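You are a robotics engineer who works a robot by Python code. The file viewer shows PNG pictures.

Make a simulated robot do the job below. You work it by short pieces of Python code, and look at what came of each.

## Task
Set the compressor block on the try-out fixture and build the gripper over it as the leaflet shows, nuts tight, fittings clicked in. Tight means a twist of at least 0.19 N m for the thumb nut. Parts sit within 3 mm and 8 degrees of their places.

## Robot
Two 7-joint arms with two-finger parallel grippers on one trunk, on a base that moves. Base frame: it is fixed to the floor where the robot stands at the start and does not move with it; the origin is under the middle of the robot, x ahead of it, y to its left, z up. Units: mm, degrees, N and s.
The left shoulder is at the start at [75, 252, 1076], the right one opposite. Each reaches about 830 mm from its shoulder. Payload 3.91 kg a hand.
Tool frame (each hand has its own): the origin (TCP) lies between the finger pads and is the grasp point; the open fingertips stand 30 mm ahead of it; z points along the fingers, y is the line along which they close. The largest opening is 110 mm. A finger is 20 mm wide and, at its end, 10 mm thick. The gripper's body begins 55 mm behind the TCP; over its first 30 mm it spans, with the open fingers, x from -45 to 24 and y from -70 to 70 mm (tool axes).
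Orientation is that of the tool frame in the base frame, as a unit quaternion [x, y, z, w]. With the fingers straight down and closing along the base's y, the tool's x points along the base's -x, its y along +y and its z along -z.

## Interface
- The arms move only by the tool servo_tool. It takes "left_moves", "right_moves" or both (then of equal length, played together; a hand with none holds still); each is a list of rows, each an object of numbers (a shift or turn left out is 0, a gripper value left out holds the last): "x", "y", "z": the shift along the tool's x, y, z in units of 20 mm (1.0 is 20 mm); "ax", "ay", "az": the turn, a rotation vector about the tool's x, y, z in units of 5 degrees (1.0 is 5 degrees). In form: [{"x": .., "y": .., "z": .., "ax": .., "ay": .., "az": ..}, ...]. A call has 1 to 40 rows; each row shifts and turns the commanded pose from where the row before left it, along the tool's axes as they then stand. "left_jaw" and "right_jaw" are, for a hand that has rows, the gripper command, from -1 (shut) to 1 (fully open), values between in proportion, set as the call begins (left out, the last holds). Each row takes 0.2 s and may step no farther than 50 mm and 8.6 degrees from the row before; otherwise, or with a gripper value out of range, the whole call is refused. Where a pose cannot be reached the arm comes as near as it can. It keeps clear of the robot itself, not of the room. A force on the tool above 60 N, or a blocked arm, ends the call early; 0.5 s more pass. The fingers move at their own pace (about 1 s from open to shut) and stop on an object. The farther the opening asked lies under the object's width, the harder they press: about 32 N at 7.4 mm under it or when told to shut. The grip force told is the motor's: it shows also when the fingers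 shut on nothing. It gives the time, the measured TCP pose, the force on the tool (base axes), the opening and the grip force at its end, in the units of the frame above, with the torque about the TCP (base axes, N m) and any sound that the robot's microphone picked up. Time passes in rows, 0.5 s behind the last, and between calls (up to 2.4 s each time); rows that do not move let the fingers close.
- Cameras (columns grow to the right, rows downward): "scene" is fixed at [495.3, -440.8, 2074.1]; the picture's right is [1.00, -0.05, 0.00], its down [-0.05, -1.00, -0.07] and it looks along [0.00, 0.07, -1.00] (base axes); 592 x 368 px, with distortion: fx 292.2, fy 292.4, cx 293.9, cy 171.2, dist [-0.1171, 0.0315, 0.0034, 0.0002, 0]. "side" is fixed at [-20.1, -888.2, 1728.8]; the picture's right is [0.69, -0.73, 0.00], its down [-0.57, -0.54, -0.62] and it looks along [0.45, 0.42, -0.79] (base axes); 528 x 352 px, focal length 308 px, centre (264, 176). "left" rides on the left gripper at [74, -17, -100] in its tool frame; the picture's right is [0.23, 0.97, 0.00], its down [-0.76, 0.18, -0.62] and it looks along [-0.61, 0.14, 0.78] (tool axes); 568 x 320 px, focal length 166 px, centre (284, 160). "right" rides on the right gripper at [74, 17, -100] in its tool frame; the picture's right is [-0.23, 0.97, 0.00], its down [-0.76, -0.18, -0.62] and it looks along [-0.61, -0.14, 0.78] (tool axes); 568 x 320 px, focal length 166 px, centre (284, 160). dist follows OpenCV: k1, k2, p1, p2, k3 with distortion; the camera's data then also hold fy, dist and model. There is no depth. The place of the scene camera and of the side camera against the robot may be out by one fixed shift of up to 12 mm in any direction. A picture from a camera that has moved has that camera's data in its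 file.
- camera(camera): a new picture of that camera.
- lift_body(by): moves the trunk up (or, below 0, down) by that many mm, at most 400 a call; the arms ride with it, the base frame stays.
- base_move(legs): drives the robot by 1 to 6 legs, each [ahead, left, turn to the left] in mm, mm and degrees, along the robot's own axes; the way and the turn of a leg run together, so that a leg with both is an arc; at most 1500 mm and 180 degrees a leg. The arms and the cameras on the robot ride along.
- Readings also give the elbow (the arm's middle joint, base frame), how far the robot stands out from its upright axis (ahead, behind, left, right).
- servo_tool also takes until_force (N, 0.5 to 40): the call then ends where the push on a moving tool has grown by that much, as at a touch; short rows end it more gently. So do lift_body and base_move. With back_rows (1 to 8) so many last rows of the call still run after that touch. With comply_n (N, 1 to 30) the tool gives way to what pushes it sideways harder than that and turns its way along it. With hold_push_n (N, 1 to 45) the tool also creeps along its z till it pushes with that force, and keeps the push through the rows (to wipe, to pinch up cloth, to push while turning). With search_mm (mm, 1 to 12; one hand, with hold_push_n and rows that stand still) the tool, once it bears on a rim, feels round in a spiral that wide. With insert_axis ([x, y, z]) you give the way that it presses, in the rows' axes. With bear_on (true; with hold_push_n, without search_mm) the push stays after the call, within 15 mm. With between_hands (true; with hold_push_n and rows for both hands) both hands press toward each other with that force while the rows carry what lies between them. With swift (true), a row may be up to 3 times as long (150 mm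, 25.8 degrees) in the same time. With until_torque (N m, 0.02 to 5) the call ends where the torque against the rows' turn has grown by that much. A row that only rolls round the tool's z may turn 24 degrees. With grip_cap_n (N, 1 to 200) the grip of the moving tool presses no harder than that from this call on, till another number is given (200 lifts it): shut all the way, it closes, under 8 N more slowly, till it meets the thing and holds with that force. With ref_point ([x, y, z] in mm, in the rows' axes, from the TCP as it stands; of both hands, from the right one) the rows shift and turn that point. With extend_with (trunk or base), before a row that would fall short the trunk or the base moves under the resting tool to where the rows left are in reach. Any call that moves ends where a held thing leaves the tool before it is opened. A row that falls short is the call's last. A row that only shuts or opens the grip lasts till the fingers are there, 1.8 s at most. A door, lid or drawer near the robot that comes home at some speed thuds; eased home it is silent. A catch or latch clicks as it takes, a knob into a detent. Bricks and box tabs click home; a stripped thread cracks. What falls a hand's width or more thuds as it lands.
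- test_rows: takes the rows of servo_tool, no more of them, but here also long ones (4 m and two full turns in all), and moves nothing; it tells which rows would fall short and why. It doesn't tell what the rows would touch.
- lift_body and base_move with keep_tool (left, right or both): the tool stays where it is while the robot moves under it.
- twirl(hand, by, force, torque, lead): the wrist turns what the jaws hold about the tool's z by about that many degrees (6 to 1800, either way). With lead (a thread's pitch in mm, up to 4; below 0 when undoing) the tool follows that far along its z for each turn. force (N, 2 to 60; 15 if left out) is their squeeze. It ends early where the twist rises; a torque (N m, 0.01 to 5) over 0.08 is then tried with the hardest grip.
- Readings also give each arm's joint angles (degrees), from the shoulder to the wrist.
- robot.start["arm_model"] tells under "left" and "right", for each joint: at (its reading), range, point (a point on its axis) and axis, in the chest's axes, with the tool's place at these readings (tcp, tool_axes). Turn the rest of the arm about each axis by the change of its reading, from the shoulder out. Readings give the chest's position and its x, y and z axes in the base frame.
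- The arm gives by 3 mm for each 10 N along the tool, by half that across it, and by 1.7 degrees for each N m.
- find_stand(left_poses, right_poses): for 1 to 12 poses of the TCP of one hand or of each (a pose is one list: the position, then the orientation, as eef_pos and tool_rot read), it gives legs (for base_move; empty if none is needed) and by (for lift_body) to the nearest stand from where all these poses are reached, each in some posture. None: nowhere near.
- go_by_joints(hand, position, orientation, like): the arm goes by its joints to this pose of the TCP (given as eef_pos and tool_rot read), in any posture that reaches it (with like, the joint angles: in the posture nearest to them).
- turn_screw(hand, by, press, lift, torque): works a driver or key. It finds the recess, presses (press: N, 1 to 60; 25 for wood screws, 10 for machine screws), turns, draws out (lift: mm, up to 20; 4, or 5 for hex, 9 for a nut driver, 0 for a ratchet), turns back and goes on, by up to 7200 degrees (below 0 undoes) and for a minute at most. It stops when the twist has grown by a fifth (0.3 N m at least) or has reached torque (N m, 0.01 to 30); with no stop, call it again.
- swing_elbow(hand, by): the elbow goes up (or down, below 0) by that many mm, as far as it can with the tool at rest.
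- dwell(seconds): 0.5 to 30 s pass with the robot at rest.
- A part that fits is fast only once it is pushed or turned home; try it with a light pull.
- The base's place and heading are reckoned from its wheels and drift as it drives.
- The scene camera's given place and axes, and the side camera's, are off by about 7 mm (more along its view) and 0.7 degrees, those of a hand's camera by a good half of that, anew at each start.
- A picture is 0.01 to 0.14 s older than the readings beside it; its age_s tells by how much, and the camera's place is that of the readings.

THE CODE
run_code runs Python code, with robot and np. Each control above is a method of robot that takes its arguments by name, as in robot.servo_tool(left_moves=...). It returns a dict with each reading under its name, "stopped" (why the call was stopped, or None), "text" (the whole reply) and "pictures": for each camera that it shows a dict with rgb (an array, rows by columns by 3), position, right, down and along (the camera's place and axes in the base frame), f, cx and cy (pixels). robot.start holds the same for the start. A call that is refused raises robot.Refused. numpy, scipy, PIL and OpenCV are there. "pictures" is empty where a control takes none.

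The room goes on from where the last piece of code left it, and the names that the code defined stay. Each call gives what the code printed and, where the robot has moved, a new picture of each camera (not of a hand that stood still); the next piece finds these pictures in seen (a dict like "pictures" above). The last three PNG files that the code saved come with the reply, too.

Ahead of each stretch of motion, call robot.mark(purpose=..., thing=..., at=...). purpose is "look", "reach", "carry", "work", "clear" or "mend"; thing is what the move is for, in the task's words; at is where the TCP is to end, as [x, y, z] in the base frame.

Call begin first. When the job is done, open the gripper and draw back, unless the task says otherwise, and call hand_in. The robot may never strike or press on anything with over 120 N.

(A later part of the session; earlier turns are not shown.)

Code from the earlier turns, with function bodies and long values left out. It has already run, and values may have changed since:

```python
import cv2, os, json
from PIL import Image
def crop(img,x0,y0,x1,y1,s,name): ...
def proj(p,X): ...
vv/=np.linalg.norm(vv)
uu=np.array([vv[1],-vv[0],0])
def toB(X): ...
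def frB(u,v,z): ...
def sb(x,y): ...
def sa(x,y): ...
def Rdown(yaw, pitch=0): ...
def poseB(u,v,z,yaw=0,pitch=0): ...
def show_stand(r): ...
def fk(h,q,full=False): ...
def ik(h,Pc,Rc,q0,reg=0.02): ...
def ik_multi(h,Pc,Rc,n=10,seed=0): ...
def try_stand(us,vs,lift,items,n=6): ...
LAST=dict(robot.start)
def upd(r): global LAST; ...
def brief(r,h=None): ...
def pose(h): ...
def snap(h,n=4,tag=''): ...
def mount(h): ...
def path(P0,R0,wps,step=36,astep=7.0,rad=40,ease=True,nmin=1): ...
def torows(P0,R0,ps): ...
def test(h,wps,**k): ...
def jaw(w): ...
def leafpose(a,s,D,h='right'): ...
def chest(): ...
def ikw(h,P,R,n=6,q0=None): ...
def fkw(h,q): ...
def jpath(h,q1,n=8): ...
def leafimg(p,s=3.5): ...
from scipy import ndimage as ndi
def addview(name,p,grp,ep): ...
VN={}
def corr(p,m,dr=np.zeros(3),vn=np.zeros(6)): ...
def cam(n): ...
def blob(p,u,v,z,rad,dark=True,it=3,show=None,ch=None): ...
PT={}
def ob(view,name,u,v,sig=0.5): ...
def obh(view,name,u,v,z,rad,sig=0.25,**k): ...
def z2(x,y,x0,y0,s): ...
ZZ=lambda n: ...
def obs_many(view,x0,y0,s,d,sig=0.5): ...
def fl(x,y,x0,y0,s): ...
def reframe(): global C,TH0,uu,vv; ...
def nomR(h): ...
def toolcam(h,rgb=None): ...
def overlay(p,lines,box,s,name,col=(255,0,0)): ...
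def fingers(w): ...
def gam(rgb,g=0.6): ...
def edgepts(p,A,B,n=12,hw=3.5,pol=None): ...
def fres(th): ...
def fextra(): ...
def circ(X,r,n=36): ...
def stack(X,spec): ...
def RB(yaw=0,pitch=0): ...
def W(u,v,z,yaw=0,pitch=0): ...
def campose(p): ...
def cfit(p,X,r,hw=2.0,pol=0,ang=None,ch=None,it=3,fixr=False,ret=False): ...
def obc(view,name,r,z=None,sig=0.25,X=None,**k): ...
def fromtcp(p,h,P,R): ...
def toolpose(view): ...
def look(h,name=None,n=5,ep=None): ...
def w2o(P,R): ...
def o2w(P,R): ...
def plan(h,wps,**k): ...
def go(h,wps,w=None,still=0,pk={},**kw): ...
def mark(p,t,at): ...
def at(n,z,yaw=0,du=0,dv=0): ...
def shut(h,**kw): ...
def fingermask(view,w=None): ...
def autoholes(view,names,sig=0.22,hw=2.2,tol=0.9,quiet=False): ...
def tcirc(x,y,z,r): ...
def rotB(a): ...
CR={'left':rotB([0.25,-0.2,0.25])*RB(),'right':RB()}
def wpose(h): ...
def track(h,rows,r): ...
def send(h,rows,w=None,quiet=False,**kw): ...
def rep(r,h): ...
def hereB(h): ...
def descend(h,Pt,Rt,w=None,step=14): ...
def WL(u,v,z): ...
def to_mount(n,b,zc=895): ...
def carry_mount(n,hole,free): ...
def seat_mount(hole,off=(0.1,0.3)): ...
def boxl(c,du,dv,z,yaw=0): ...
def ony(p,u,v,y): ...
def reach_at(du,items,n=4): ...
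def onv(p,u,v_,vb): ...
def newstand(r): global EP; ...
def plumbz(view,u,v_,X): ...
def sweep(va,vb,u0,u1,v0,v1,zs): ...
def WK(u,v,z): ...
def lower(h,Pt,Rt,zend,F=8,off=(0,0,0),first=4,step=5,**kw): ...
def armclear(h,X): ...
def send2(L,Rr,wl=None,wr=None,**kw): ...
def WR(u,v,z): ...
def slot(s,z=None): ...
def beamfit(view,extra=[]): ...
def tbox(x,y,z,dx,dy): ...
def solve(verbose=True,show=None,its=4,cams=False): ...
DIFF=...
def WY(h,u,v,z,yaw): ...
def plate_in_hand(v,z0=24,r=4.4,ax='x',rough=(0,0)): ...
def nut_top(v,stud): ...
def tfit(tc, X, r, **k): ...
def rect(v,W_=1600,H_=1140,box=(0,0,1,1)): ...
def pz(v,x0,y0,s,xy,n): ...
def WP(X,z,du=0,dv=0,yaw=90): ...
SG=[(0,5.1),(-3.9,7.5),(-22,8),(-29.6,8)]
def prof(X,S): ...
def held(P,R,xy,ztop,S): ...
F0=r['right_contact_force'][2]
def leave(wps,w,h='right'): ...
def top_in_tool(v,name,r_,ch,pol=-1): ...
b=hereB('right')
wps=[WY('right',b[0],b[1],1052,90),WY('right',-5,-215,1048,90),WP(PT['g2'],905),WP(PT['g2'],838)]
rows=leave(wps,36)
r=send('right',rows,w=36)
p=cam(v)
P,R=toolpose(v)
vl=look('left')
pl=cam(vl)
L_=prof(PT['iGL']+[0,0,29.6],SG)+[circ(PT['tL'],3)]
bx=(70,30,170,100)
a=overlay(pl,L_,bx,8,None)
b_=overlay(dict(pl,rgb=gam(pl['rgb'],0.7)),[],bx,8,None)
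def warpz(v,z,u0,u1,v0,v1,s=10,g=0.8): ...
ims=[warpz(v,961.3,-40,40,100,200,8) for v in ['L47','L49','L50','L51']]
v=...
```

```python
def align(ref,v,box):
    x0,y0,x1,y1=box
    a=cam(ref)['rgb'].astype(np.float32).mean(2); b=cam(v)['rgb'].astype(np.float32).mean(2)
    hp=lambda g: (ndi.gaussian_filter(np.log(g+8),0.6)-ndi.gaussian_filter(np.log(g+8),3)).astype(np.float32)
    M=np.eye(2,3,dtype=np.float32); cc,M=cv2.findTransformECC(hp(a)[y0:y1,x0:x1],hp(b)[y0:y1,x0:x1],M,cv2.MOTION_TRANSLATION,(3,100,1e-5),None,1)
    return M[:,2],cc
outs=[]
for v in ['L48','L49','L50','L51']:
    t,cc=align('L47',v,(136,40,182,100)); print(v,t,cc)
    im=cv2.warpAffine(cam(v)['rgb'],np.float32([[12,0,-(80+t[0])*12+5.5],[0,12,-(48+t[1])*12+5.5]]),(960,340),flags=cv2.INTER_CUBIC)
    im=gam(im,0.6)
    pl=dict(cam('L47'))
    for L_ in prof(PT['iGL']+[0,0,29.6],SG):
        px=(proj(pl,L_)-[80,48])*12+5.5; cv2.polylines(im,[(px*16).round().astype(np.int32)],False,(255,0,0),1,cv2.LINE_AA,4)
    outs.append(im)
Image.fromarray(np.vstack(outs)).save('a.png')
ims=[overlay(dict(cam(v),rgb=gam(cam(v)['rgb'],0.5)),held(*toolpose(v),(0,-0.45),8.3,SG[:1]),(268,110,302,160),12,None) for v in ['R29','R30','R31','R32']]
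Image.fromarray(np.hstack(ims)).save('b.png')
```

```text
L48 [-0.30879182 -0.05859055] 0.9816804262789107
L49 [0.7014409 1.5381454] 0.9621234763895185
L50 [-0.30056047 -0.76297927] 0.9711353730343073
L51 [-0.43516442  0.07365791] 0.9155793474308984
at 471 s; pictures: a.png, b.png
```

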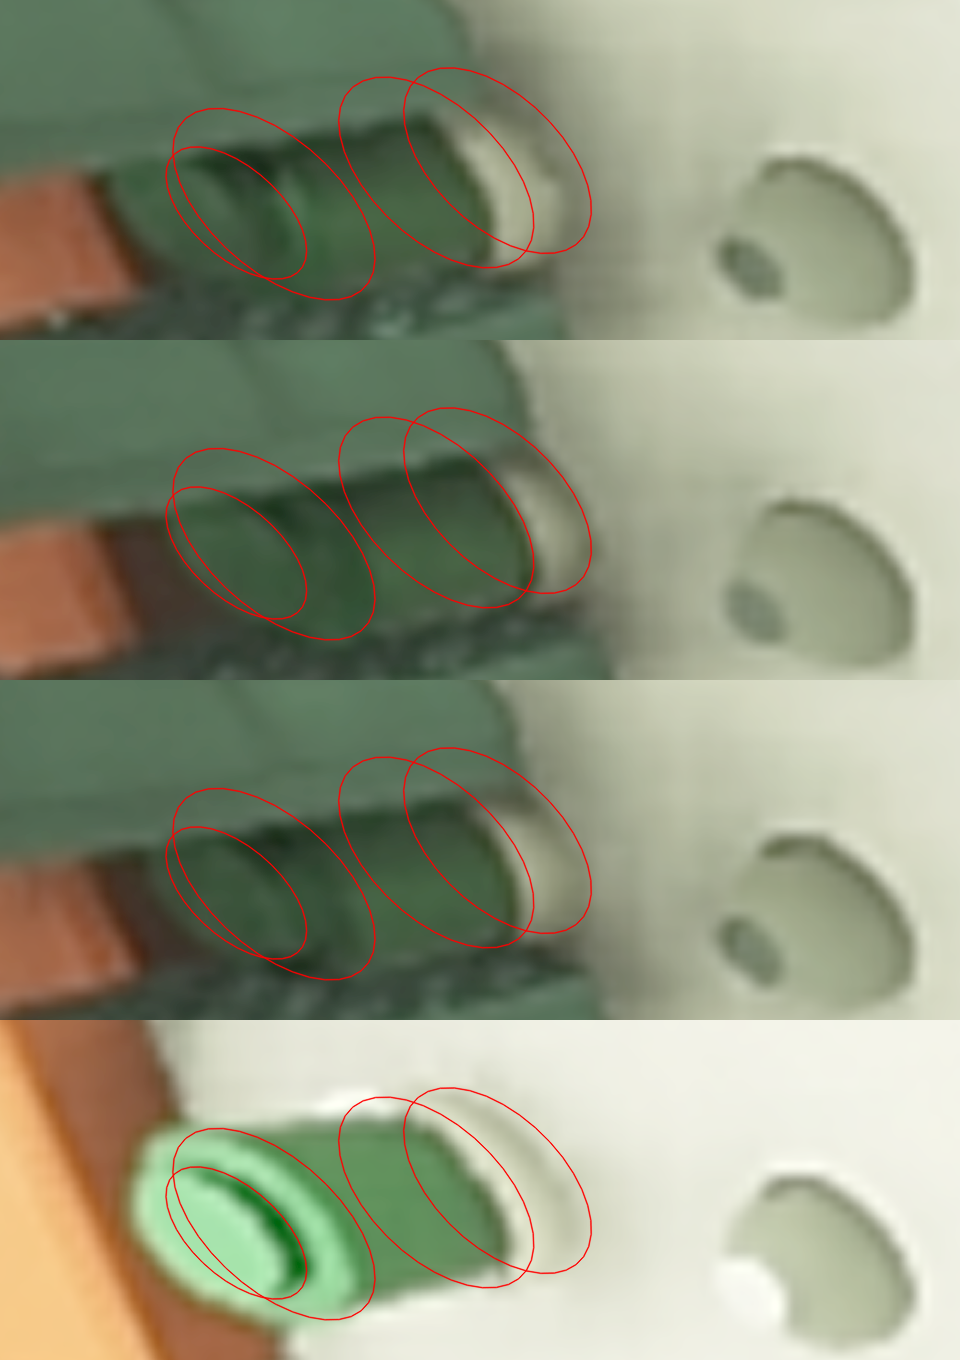

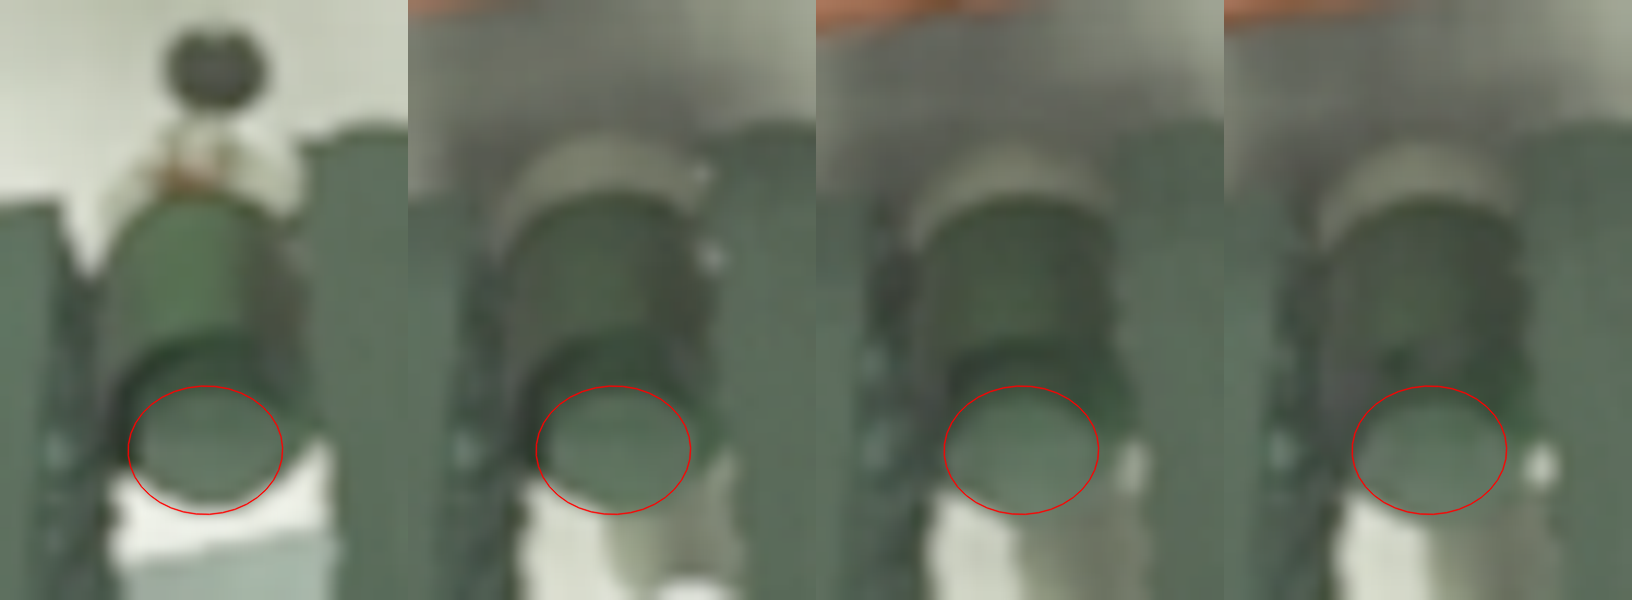

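```python
obs_many('R33',250,100,12,dict(g2=(389,592)),0.25)
# the empty holder hole of the first green fitting
PT['hg1']=np.r_[PT['g1'][:2],800.1]; DIFF.append(('g1','hg1',[0,0,-29.6],[0.3,0.3,0.6]))
obc('R33','hg1',4.7,pol=1,hw=2.5)
solve(show=['g2','hg1'])
p=cam('R33'); P,R=toolpose('R33'); d=R.inv().apply(PT['g2']-P); print(toB(P),d.round(2))
overlay(p,prof(PT['g2'],SG)+[circ(PT['hg1'],4.7)],(250,100,320,185),12,'a.png');
```

```text
R33 hg1 shift [0.23 1.04] r 4.69 e 0.06
drift [-0.59 -1.94 -0.2 ] chi2 384.1 dof 816 last view R33 [-0.3  -0.45 -0.33 -0.01  0.01  0.  ]
  bad scene silver [-1.45  1.03]
g2 [ -15.3 -484.9  829.9] [0.4 0.4 0.7]
hg1 [ -15.2 -428.9  800.2] [0.5 0.5 0.8]
[ -17.77119827 -484.38268897  835.94791881] [ 0.51 -2.5   6.  ]
at 471 s; pictures: a.png
```

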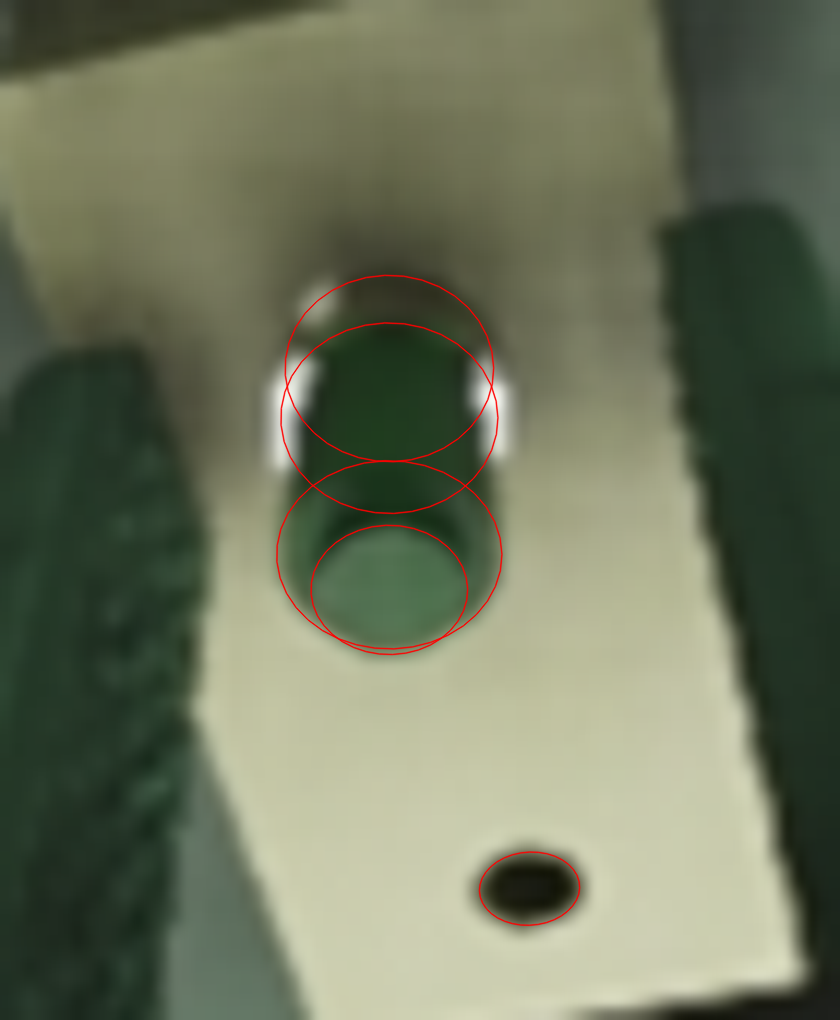

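```python
r=send('right',[dict(x=0.025,y=-0.11,z=-0.08)],w=0)
if r['right_grip_force']<20: r=send('right',[{}])
if 11<r['right_width']<17.5:
    wps=[WP(PT['g2'],890),WY('right',-5,-245,1040,90),WP(PT['iGR'],1052),WP(PT['iGR'],1026)]
    t=test('right',wps)
    if 'every row' in t['text']:
        mark('carry','green fitting',np.r_[PT['iGR'][:2],999])
        r=go('right',wps)
        v=look('right'); print(v); p=cam(v); P,R=toolpose(v); print(toB(P))
        overlay(dict(p,rgb=gam(p['rgb'],0.8)),[circ(PT['iGR'],4.7),circ(PT['tR'],3),circ(np.r_[PT['tR'][:2],961.3],7.5)]+held(P,R,(0,-0.3),7.6,SG),(240,40,330,170),10,'a.png')
```

```text
t472.2 right B[ -13.9 -486.7  838.4] rot[ 0.2  0.2 90.1] F[-0.5  0.   0.2] T[-0.01  0.03 -0.03] w15.3 g32.4 q[ 64  75 -90  98  75 -60 -63] elb[-257. -577. 1193.] stop:
15 rows: every row is in reach
t475.7 right B[   0.  -132.7 1025.3] rot[ 0.2  0.2 90.1] F[0.3 0.2 0.1] T[-0.02  0.   -0.02] w15.3 g31.9 q[ 84  35 -81 118  80 -96  -8] elb[ -71. -428. 1189.] stop:
R34
[   1.01508611 -131.01456648 1023.99635667]
at 476 s; pictures: scene, right, side, a.png
```

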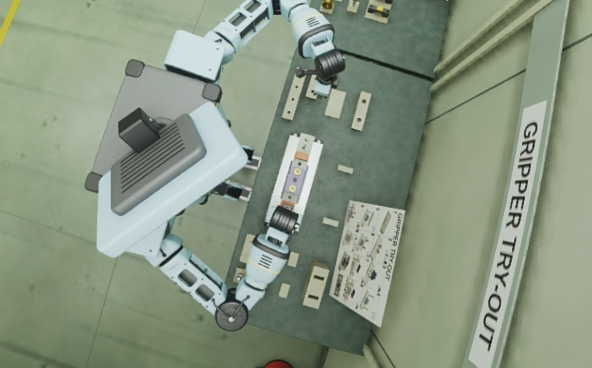

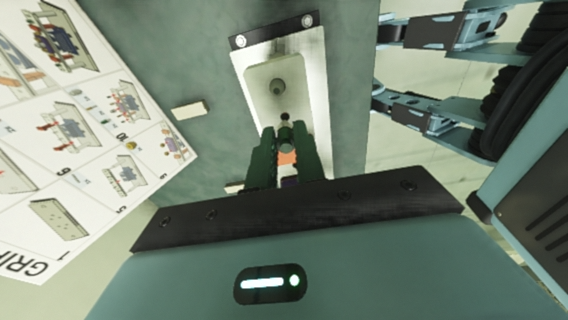

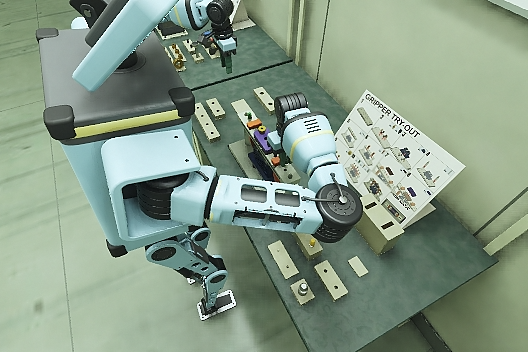

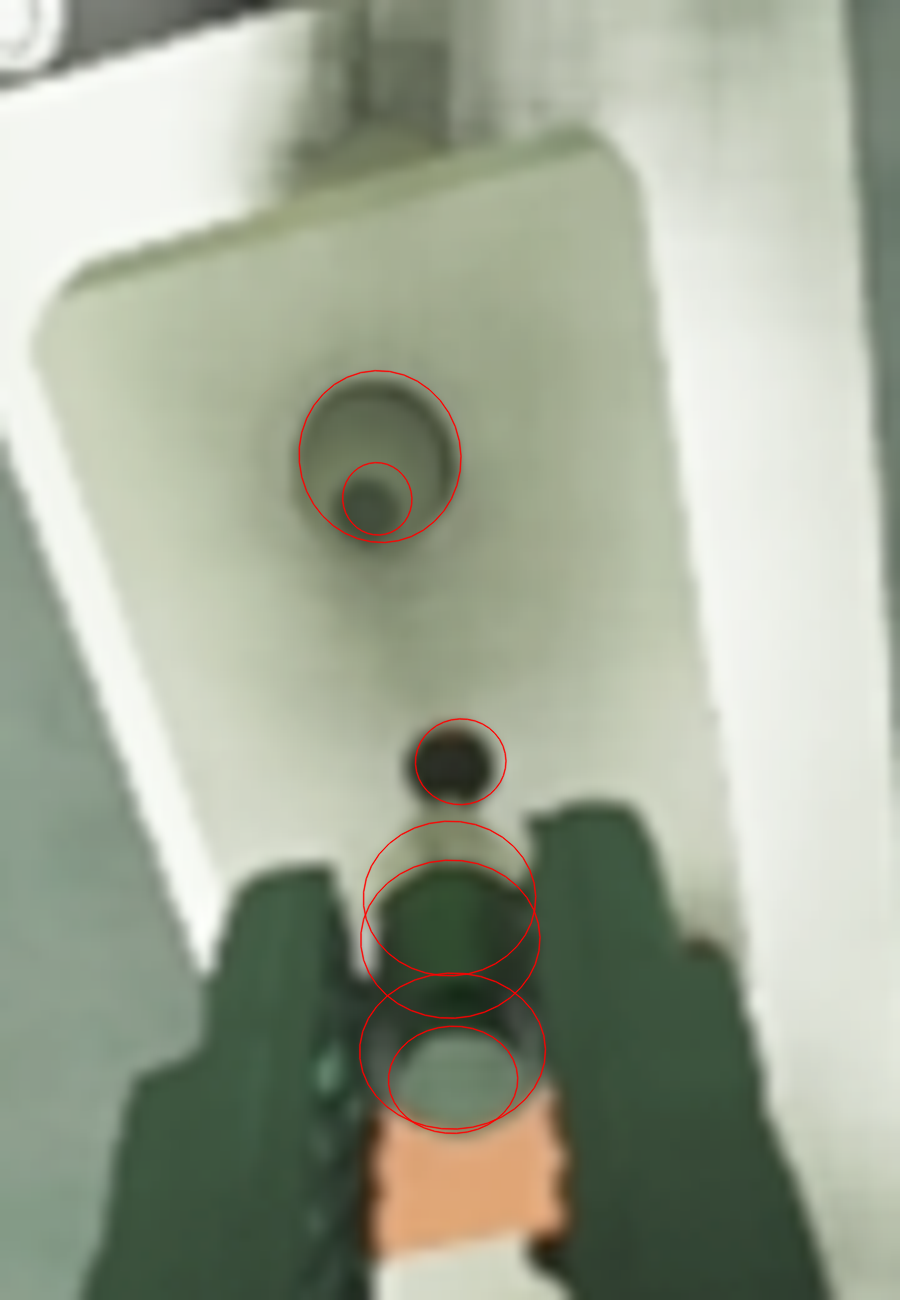

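```python
obs_many('R34',240,40,10,dict(tR=(368,507)),0.3); obc('R34','iGR',4.7,pol=1,hw=2); solve(show=['iGR'])
P,R=toolpose('R34'); print(toB(P),R.inv().apply(PT['iGR']-P).round(2))
mark('work','green fitting',np.r_[PT['iGR'][:2],998])
r=lower('right',PT['iGR'],CR['right'],980,F=25,off=(0,-0.1,50),first=5,step=2.6)
print(r['stopped'])
v=look('right'); p=cam(v); print(v)
crop(gam(p['rgb'],0.6),240,40,330,170,10,'a.png')
P,R=toolpose(v); print(toB(P))
```

```text
R34 iGR shift [1.2  0.47] r 4.62 e 0.04
drift [-0.6  -1.94 -0.2 ] chi2 386.4 dof 820 last view R34 [-0.88 -0.01 -0.18 -0.    0.03  0.01]
  bad scene silver [-1.45  1.04]
iGR [  -0.7 -132.9  961.5] [0.4 0.3 0.6]
[   0.10478512 -131.32765016 1023.78862388] [ 1.74  0.61 62.32]
t479.4 right B[  -0.  -135.3  998.1] rot[ 0.2  0.2 90.1] F[-1.6 -1.  -0.2] T[-0.01  0.05  0.02] w15.3 g31.7 q[ 82  35 -83 117  77 -94  -9] elb[ -75. -431. 1174.] stop:stopped in row 16 (right hand): the force on the tool changed by as much as was asked; the
   >> ['heard: snap']
stopped in row 16 (right hand): the force on the tool changed by as much as was asked; the commanded pose now lies on the row's line, as far along as the tool got
R35
[  -0.10276827 -134.41983838  997.93445453]
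at 479 s; pictures: scene, right, side, a.png
```

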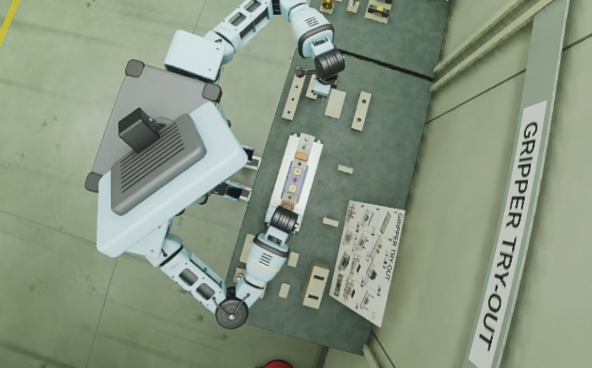

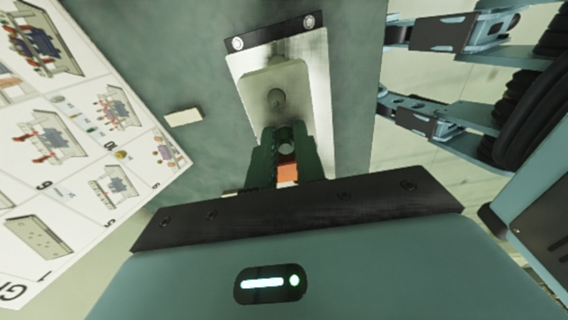

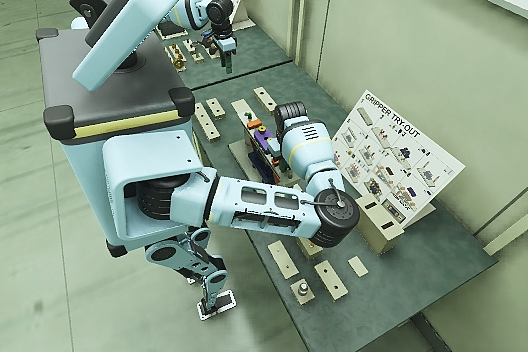

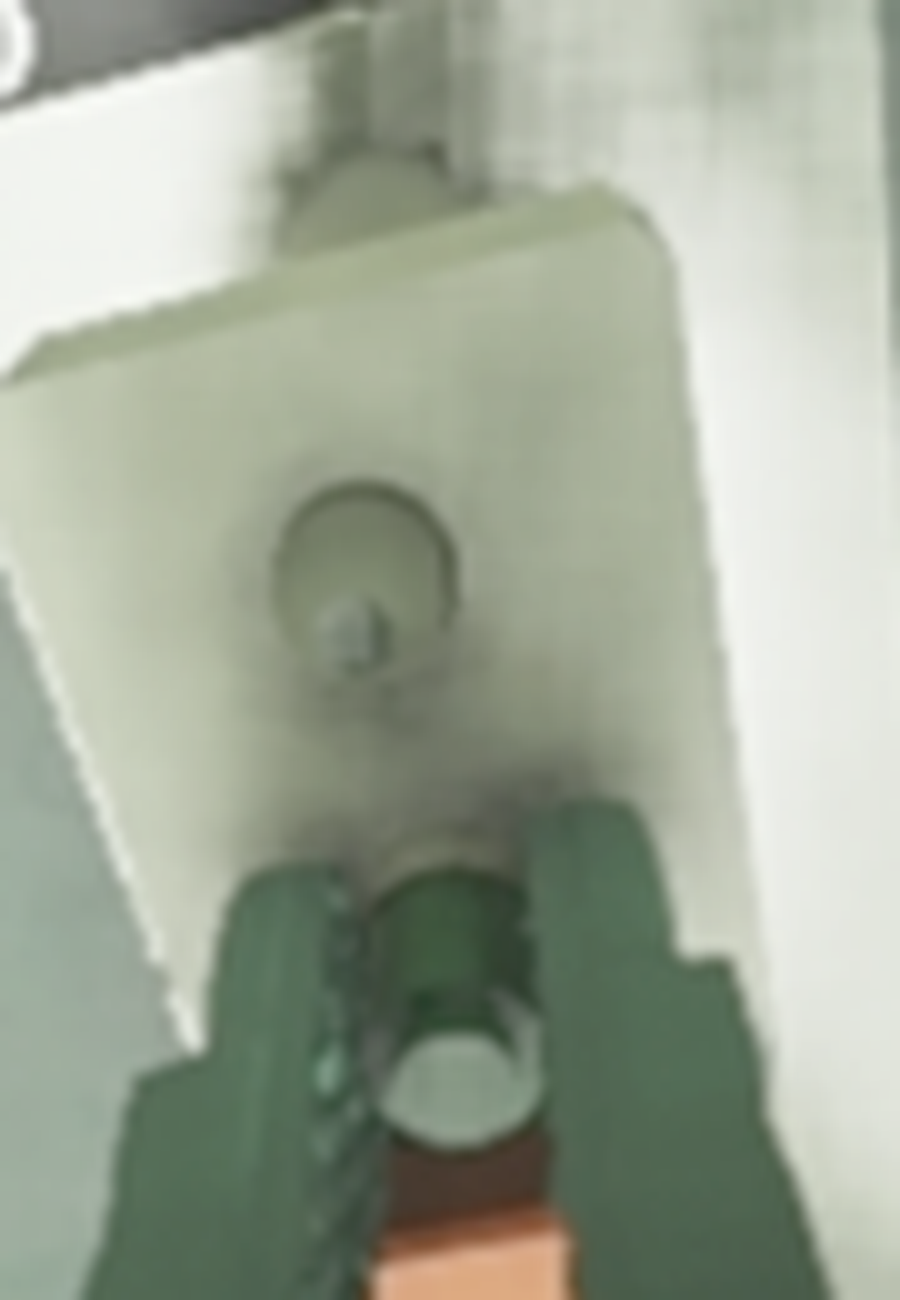

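```python
r=send('right',[dict(z=-0.035),dict(z=-0.03),{},{}])
v=look('right'); p=cam(v); print(v)
def alignR(ref,v,box):
    return align(ref,v,box)
print('beam',align('R35',v,(250,60,300,112)),'fitting',align('R35',v,(278,122,293,158)))
a=overlay(dict(cam('R35'),rgb=gam(cam('R35')['rgb'],0.6)),[],(255,80,315,165),12,None); b_=overlay(dict(p,rgb=gam(p['rgb'],0.6)),[],(255,80,315,165),12,None); Image.fromarray(np.hstack([a,b_])).save('a.png')
print(proj(p,PT['tR']+[0,0,-1])-proj(p,PT['tR']))
```

```text
t480.3 right B[  -0.  -135.3  998.1] rot[ 0.2  0.2 90.1] F[ 1.4  0.2 -5.1] T[-0.03 -0.01  0.01] w15.3 g31.9 q[ 82  35 -83 117  77 -94  -9] elb[ -75. -431. 1174.] stop:
R36
beam (array([ 0.11521224, -0.00516155], dtype=float32), 0.9886657434565692) fitting (array([ 0.08431683, -0.07349508], dtype=float32), 0.989023658813549)
[[ 0.03409201 -0.47525964]]
at 480 s; pictures: scene, side, a.png
```

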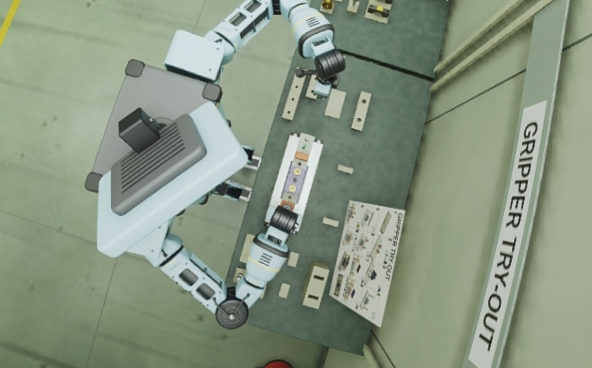

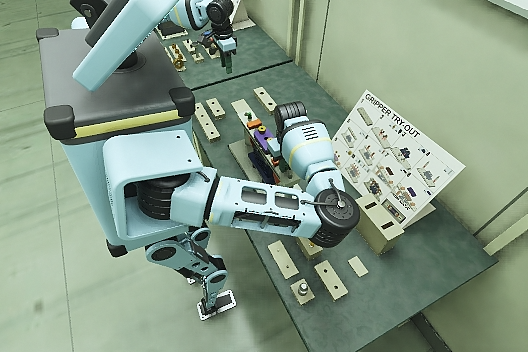

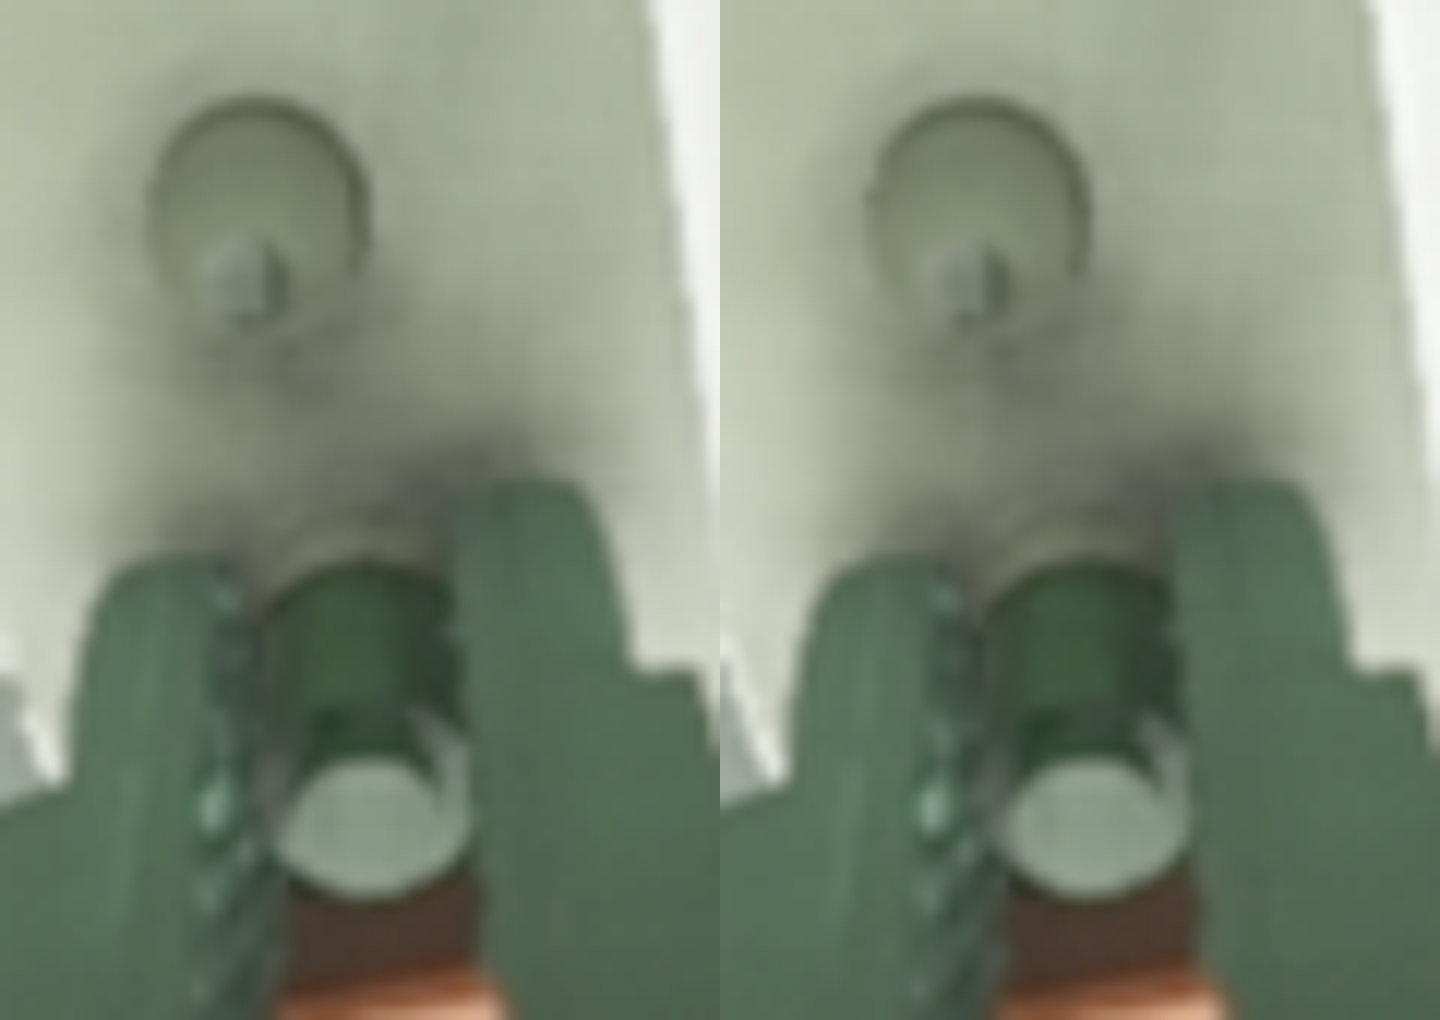

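```python
def leave(wps,w,h='right',k=0.27):
    Fz=LAST[h+'_contact_force'][2]; dz=float(np.clip(-Fz*k/20,-0.3,0.3))
    rows=[dict(z=dz),{}]+plan(h,wps)
    t=robot.test_rows(**{h+'_moves':[x if x else dict(x=0.0) for x in rows]}); print(len(rows),t['text'])
    assert 'every row' in t['text']
    return rows
b=hereB('right')
wps=[WY('right',b[0],b[1],1032,90),WY('right',-10,-240,1020,90),WP(PT['y1'],935),WP(PT['y1'],862.5)]
rows=leave(wps,36)
mark('reach','yellow fitting',np.r_[PT['y1'][:2],862.5])
r=send('right',rows,w=36)
v=look('right'); p=cam(v); P,R=toolpose(v); print(v,toB(P),R.inv().apply(PT['y1']-P).round(1))
SY=[(0,5.9),(-3.5,7),(-28.5,7),(-32,7.5)]
overlay(p,prof(PT['y1'],SY)+prof(PT['y2'],SY),(230,30,330,175),9,'a.png');
```

```text
13 every row is in reach
t483.3 right B[ -15.3 -288.1  860.6] rot[ 0.3  0.  90.1] F[0.5 0.1 0.6] T[ 0.03  0.02 -0.02] w36.4 g0.1 q[ 66  57 -88 114  63 -75 -29] elb[-181. -528. 1147.] stop:
R37 [ -15.14491721 -287.90700244  861.4246701 ] [0.9 0.2 3.8]
at 483 s; pictures: scene, right, side, a.png
```

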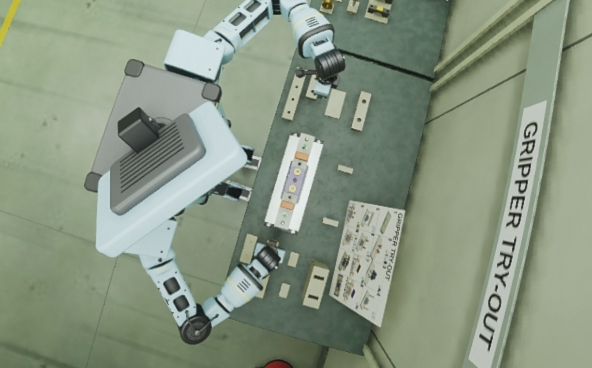

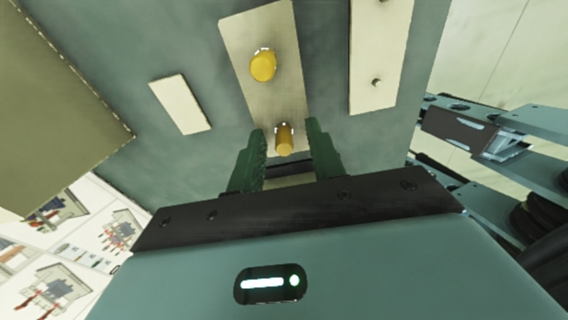

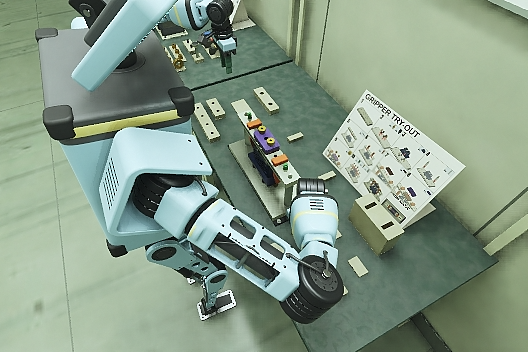

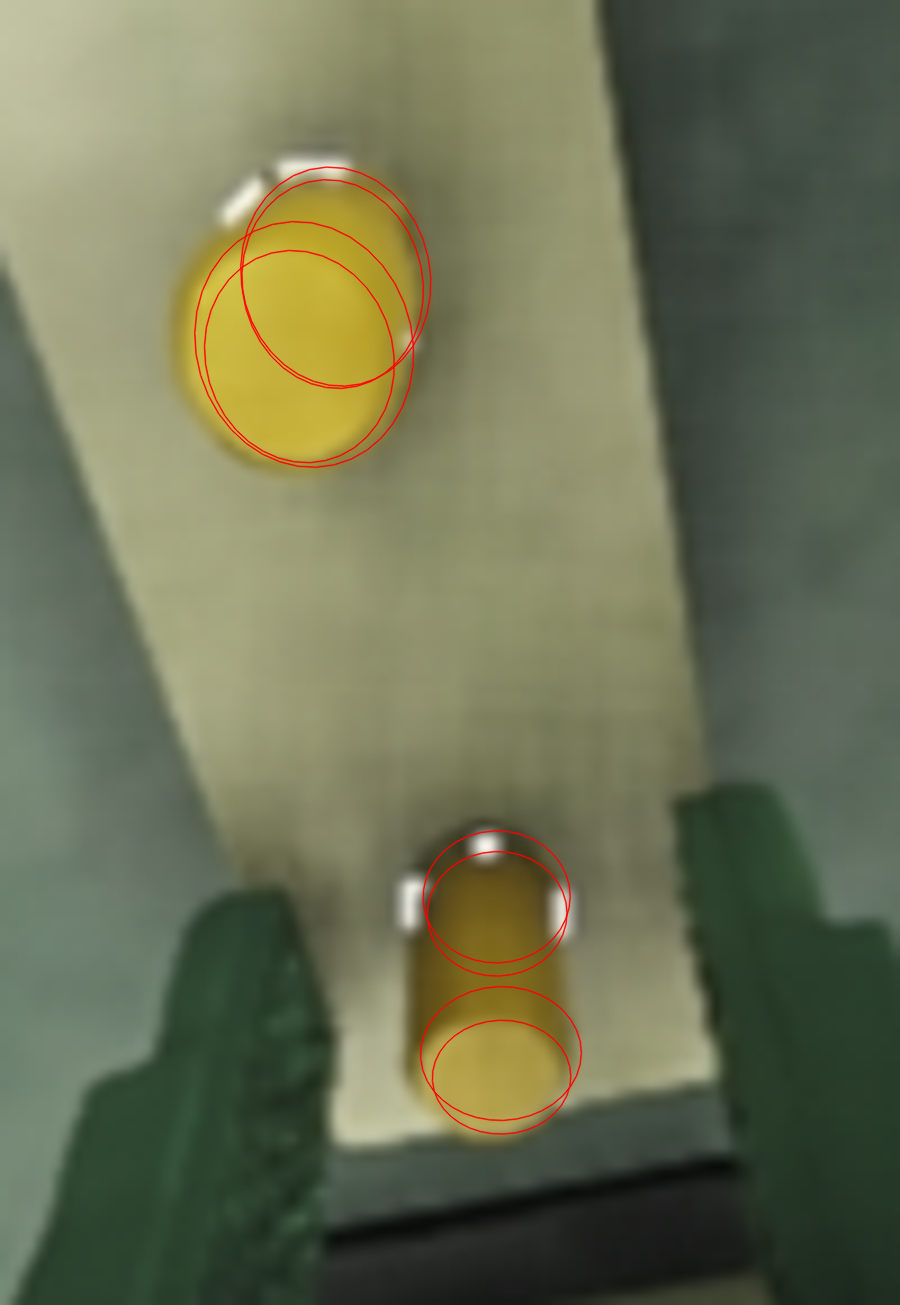

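```python
obs_many('R37',230,30,9,dict(y1=(490,1077),y2=(285,354)),0.3); solve(show=['y1','y2'])
P,R=toolpose('R37'); d=R.inv().apply(PT['y1']-P); print(toB(P),d.round(2))
wps=[WP(PT['y1'],965),WY('right',-8,-245,1065,90),WY('right',-2,-140,1102,90),WP(PT['iYL'],1102),WP(PT['iYL'],1056)]
t=test('right',wps)
if 'every row' in t['text']:
    r=send('right',[dict(x=d[0]/20,y=(d[1]+0.2)/20,z=(d[2]-4.5)/20)],w=0)
    if r['right_grip_force']<20: r=send('right',[{}])
    if 10.5<r['right_width']<16.5:
        mark('carry','yellow fitting',np.r_[PT['iYL'][:2],998])
        r=go('right',wps)
        v=look('right'); print(v); p=cam(v); P,R=toolpose(v); print(toB(P))
        overlay(dict(p,rgb=gam(p['rgb'],0.8)),[circ(PT['iYL'],5.9),circ(PT['CH'],8),circ(PT['nL'],12.8)]+held(P,R,(0,-0.2),4.5,SY),(230,10,340,170),8,'a.png')
        vl=look('left'); pl=cam(vl); L_=held(P,R,(0,-0.2),4.5,SY+[(-72,5)])
        bx=(0,15,110,90); a=overlay(dict(pl,rgb=gam(pl['rgb'],0.7)),L_,bx,8,None); b_=overlay(dict(pl,rgb=gam(pl['rgb'],0.7)),[],bx,8,None); Image.fromarray(np.vstack([a,b_])).save('b.png')
```

```text
drift [-0.61 -1.91 -0.2 ] chi2 388.1 dof 824 last view R37 [-0.47  0.61 -0.13  0.01  0.01  0.01]
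  bad scene silver [-1.45  1.04]
y1 [ -15.3 -288.8  857.7] [0.4 0.4 0.7]
y2 [ -15.2 -344.9  857.6] [0.4 0.4 0.7]
[ -15.85734717 -287.43306198  861.30409382] [ 1.37 -0.59  3.63]
18 rows: every row is in reach
t484.0 right B[ -14.7 -288.5  862.6] rot[ 0.3  0.  90.1] F[-0.2  0.3  0.2] T[ 0.03 -0.04  0.01] w13.4 g31.7 q[ 66  57 -88 114  63 -75 -29] elb[-181. -528. 1147.] stop:
t488.1 right B[  -1.3   66.9 1054.8] rot[ 0.1  0.1 90.1] F[-0.8  0.9  0.1] T[-0.01  0.01 -0.02] w13.4 g32.1 q[ 93   0 -86  92  85 -94   1] elb[ -22. -239. 1225.] stop:
R38
[  -2.55184264   67.37579156 1056.28103404]
at 488 s; pictures: scene, right, side, a.png, b.png
```

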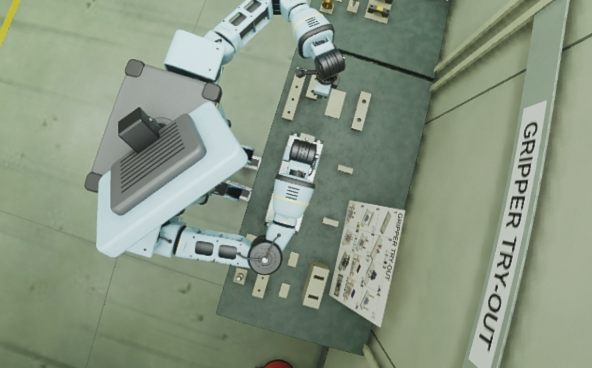

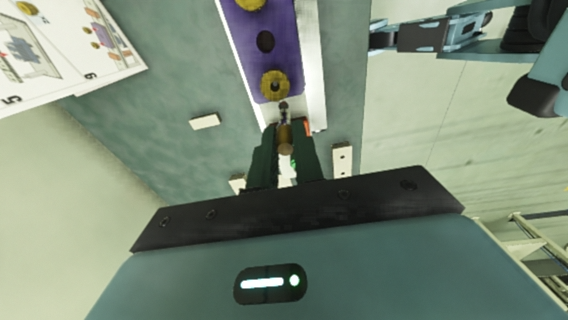

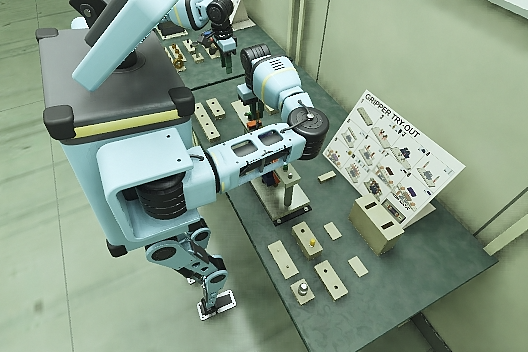

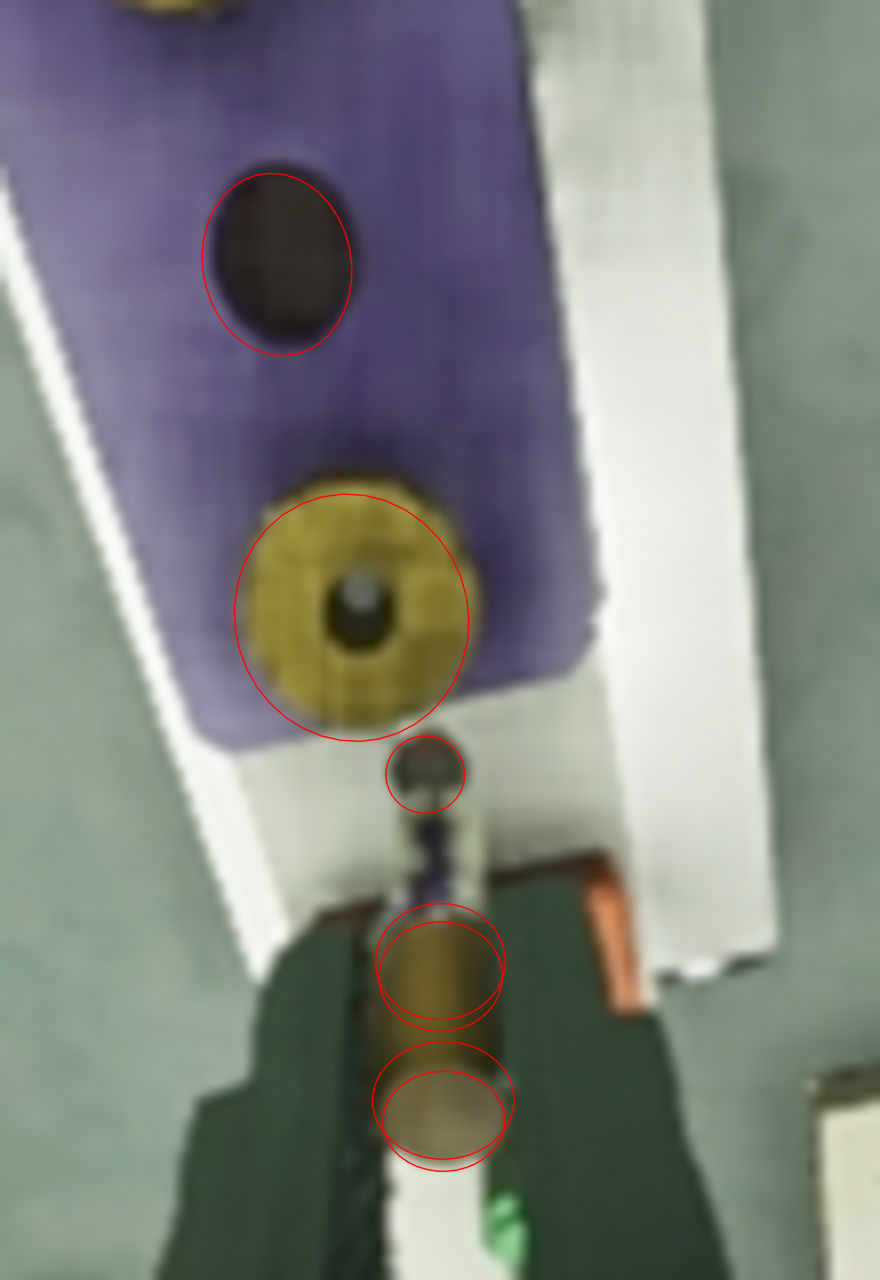

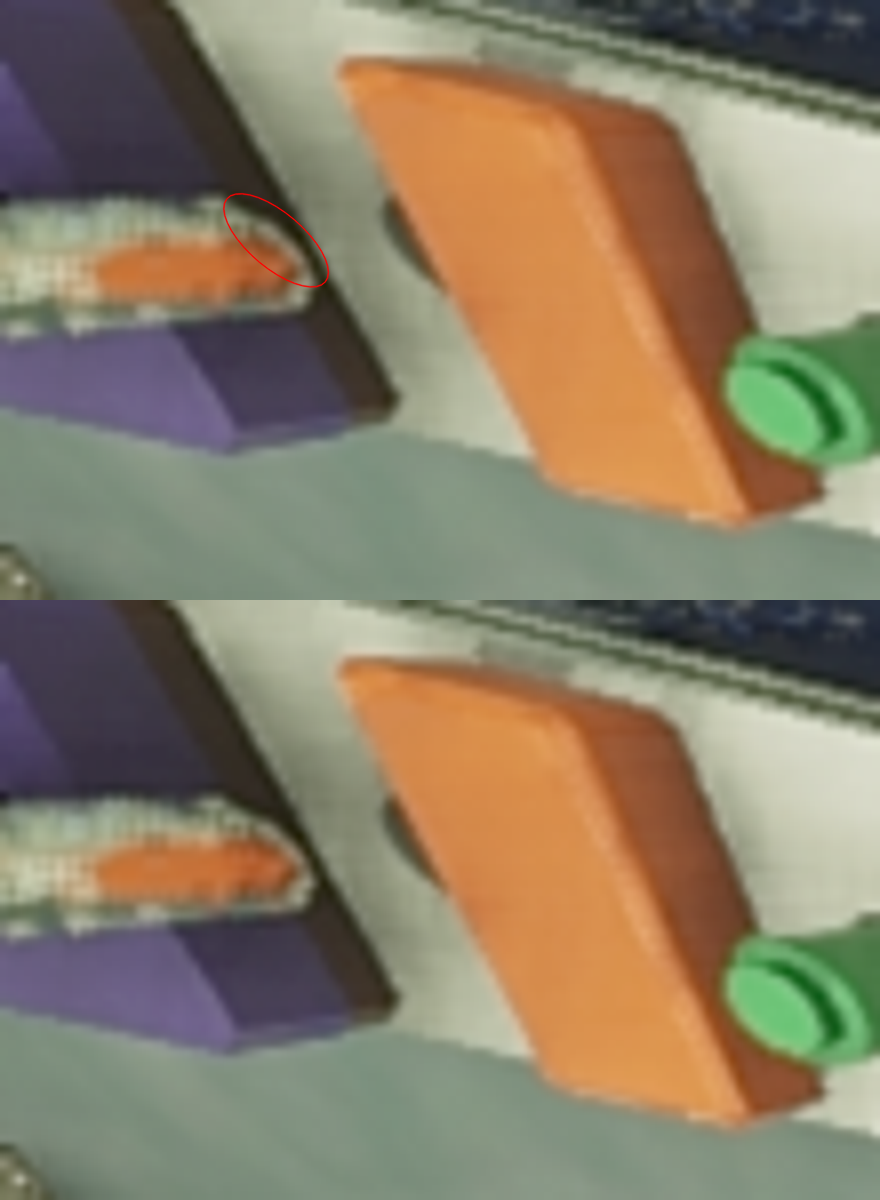

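```python
obc('R38','CH',8,pol=1,hw=2.5); obc('R38','nL',12.8,pol=-1,hw=2.5,ch=[0.5,0.5,-1])
t,cc=align('L47',vl,(136,40,182,100)); print(vl,t,cc)
for n in ['iGL','tL']: ob(vl,n,*(proj(cam('L47'),PT[n])[0]+t),0.25)
solve(show=['iYL','CH'])
p=cam('R38'); P,R=toolpose('R38'); print(toB(P),R.inv().apply(PT['iYL']-P).round(2))
SY2=SY+[(-67,5.4),(-69.5,4.5)]
L_=held(P,R,(0.3,-0.4),4.8,SY2)
a=overlay(dict(p,rgb=gam(p['rgb'],0.7)),L_+[circ(PT['iYL'],5.9)],(265,95,305,160),14,None); b_=overlay(dict(p,rgb=gam(p['rgb'],0.7)),[],(265,95,305,160),14,None); Image.fromarray(np.hstack([a,b_])).save('a.png')
pl=cam(vl); overlay(dict(pl,rgb=gam(pl['rgb'],0.7)),L_+[circ(PT['iYL'],5.9)],(0,25,70,70),16,'b.png');
```

```text
R38 CH shift [-1.11 -0.67] r 8.02 e 0.04
R38 nL shift [-1.21 -1.12] r 12.77 e 0.14
L52 [-0.503377   -0.04494755] 0.9507543912987984
drift [-0.61 -1.92 -0.2 ] chi2 393.4 dof 832 last view L52 [-0.46 -0.13  0.09 -0.01  0.02 -0.02]
  bad scene silver [-1.44  1.04]
CH [ -0.1   1.5 983. ] [0.4 0.3 0.7]
iYL [ -0.8  67.  961.4] [0.3 0.3 0.6]
[  -1.58749595   68.04258557 1056.75936503] [ 1.22 -0.79 95.38]
at 488 s; pictures: a.png, b.png
```

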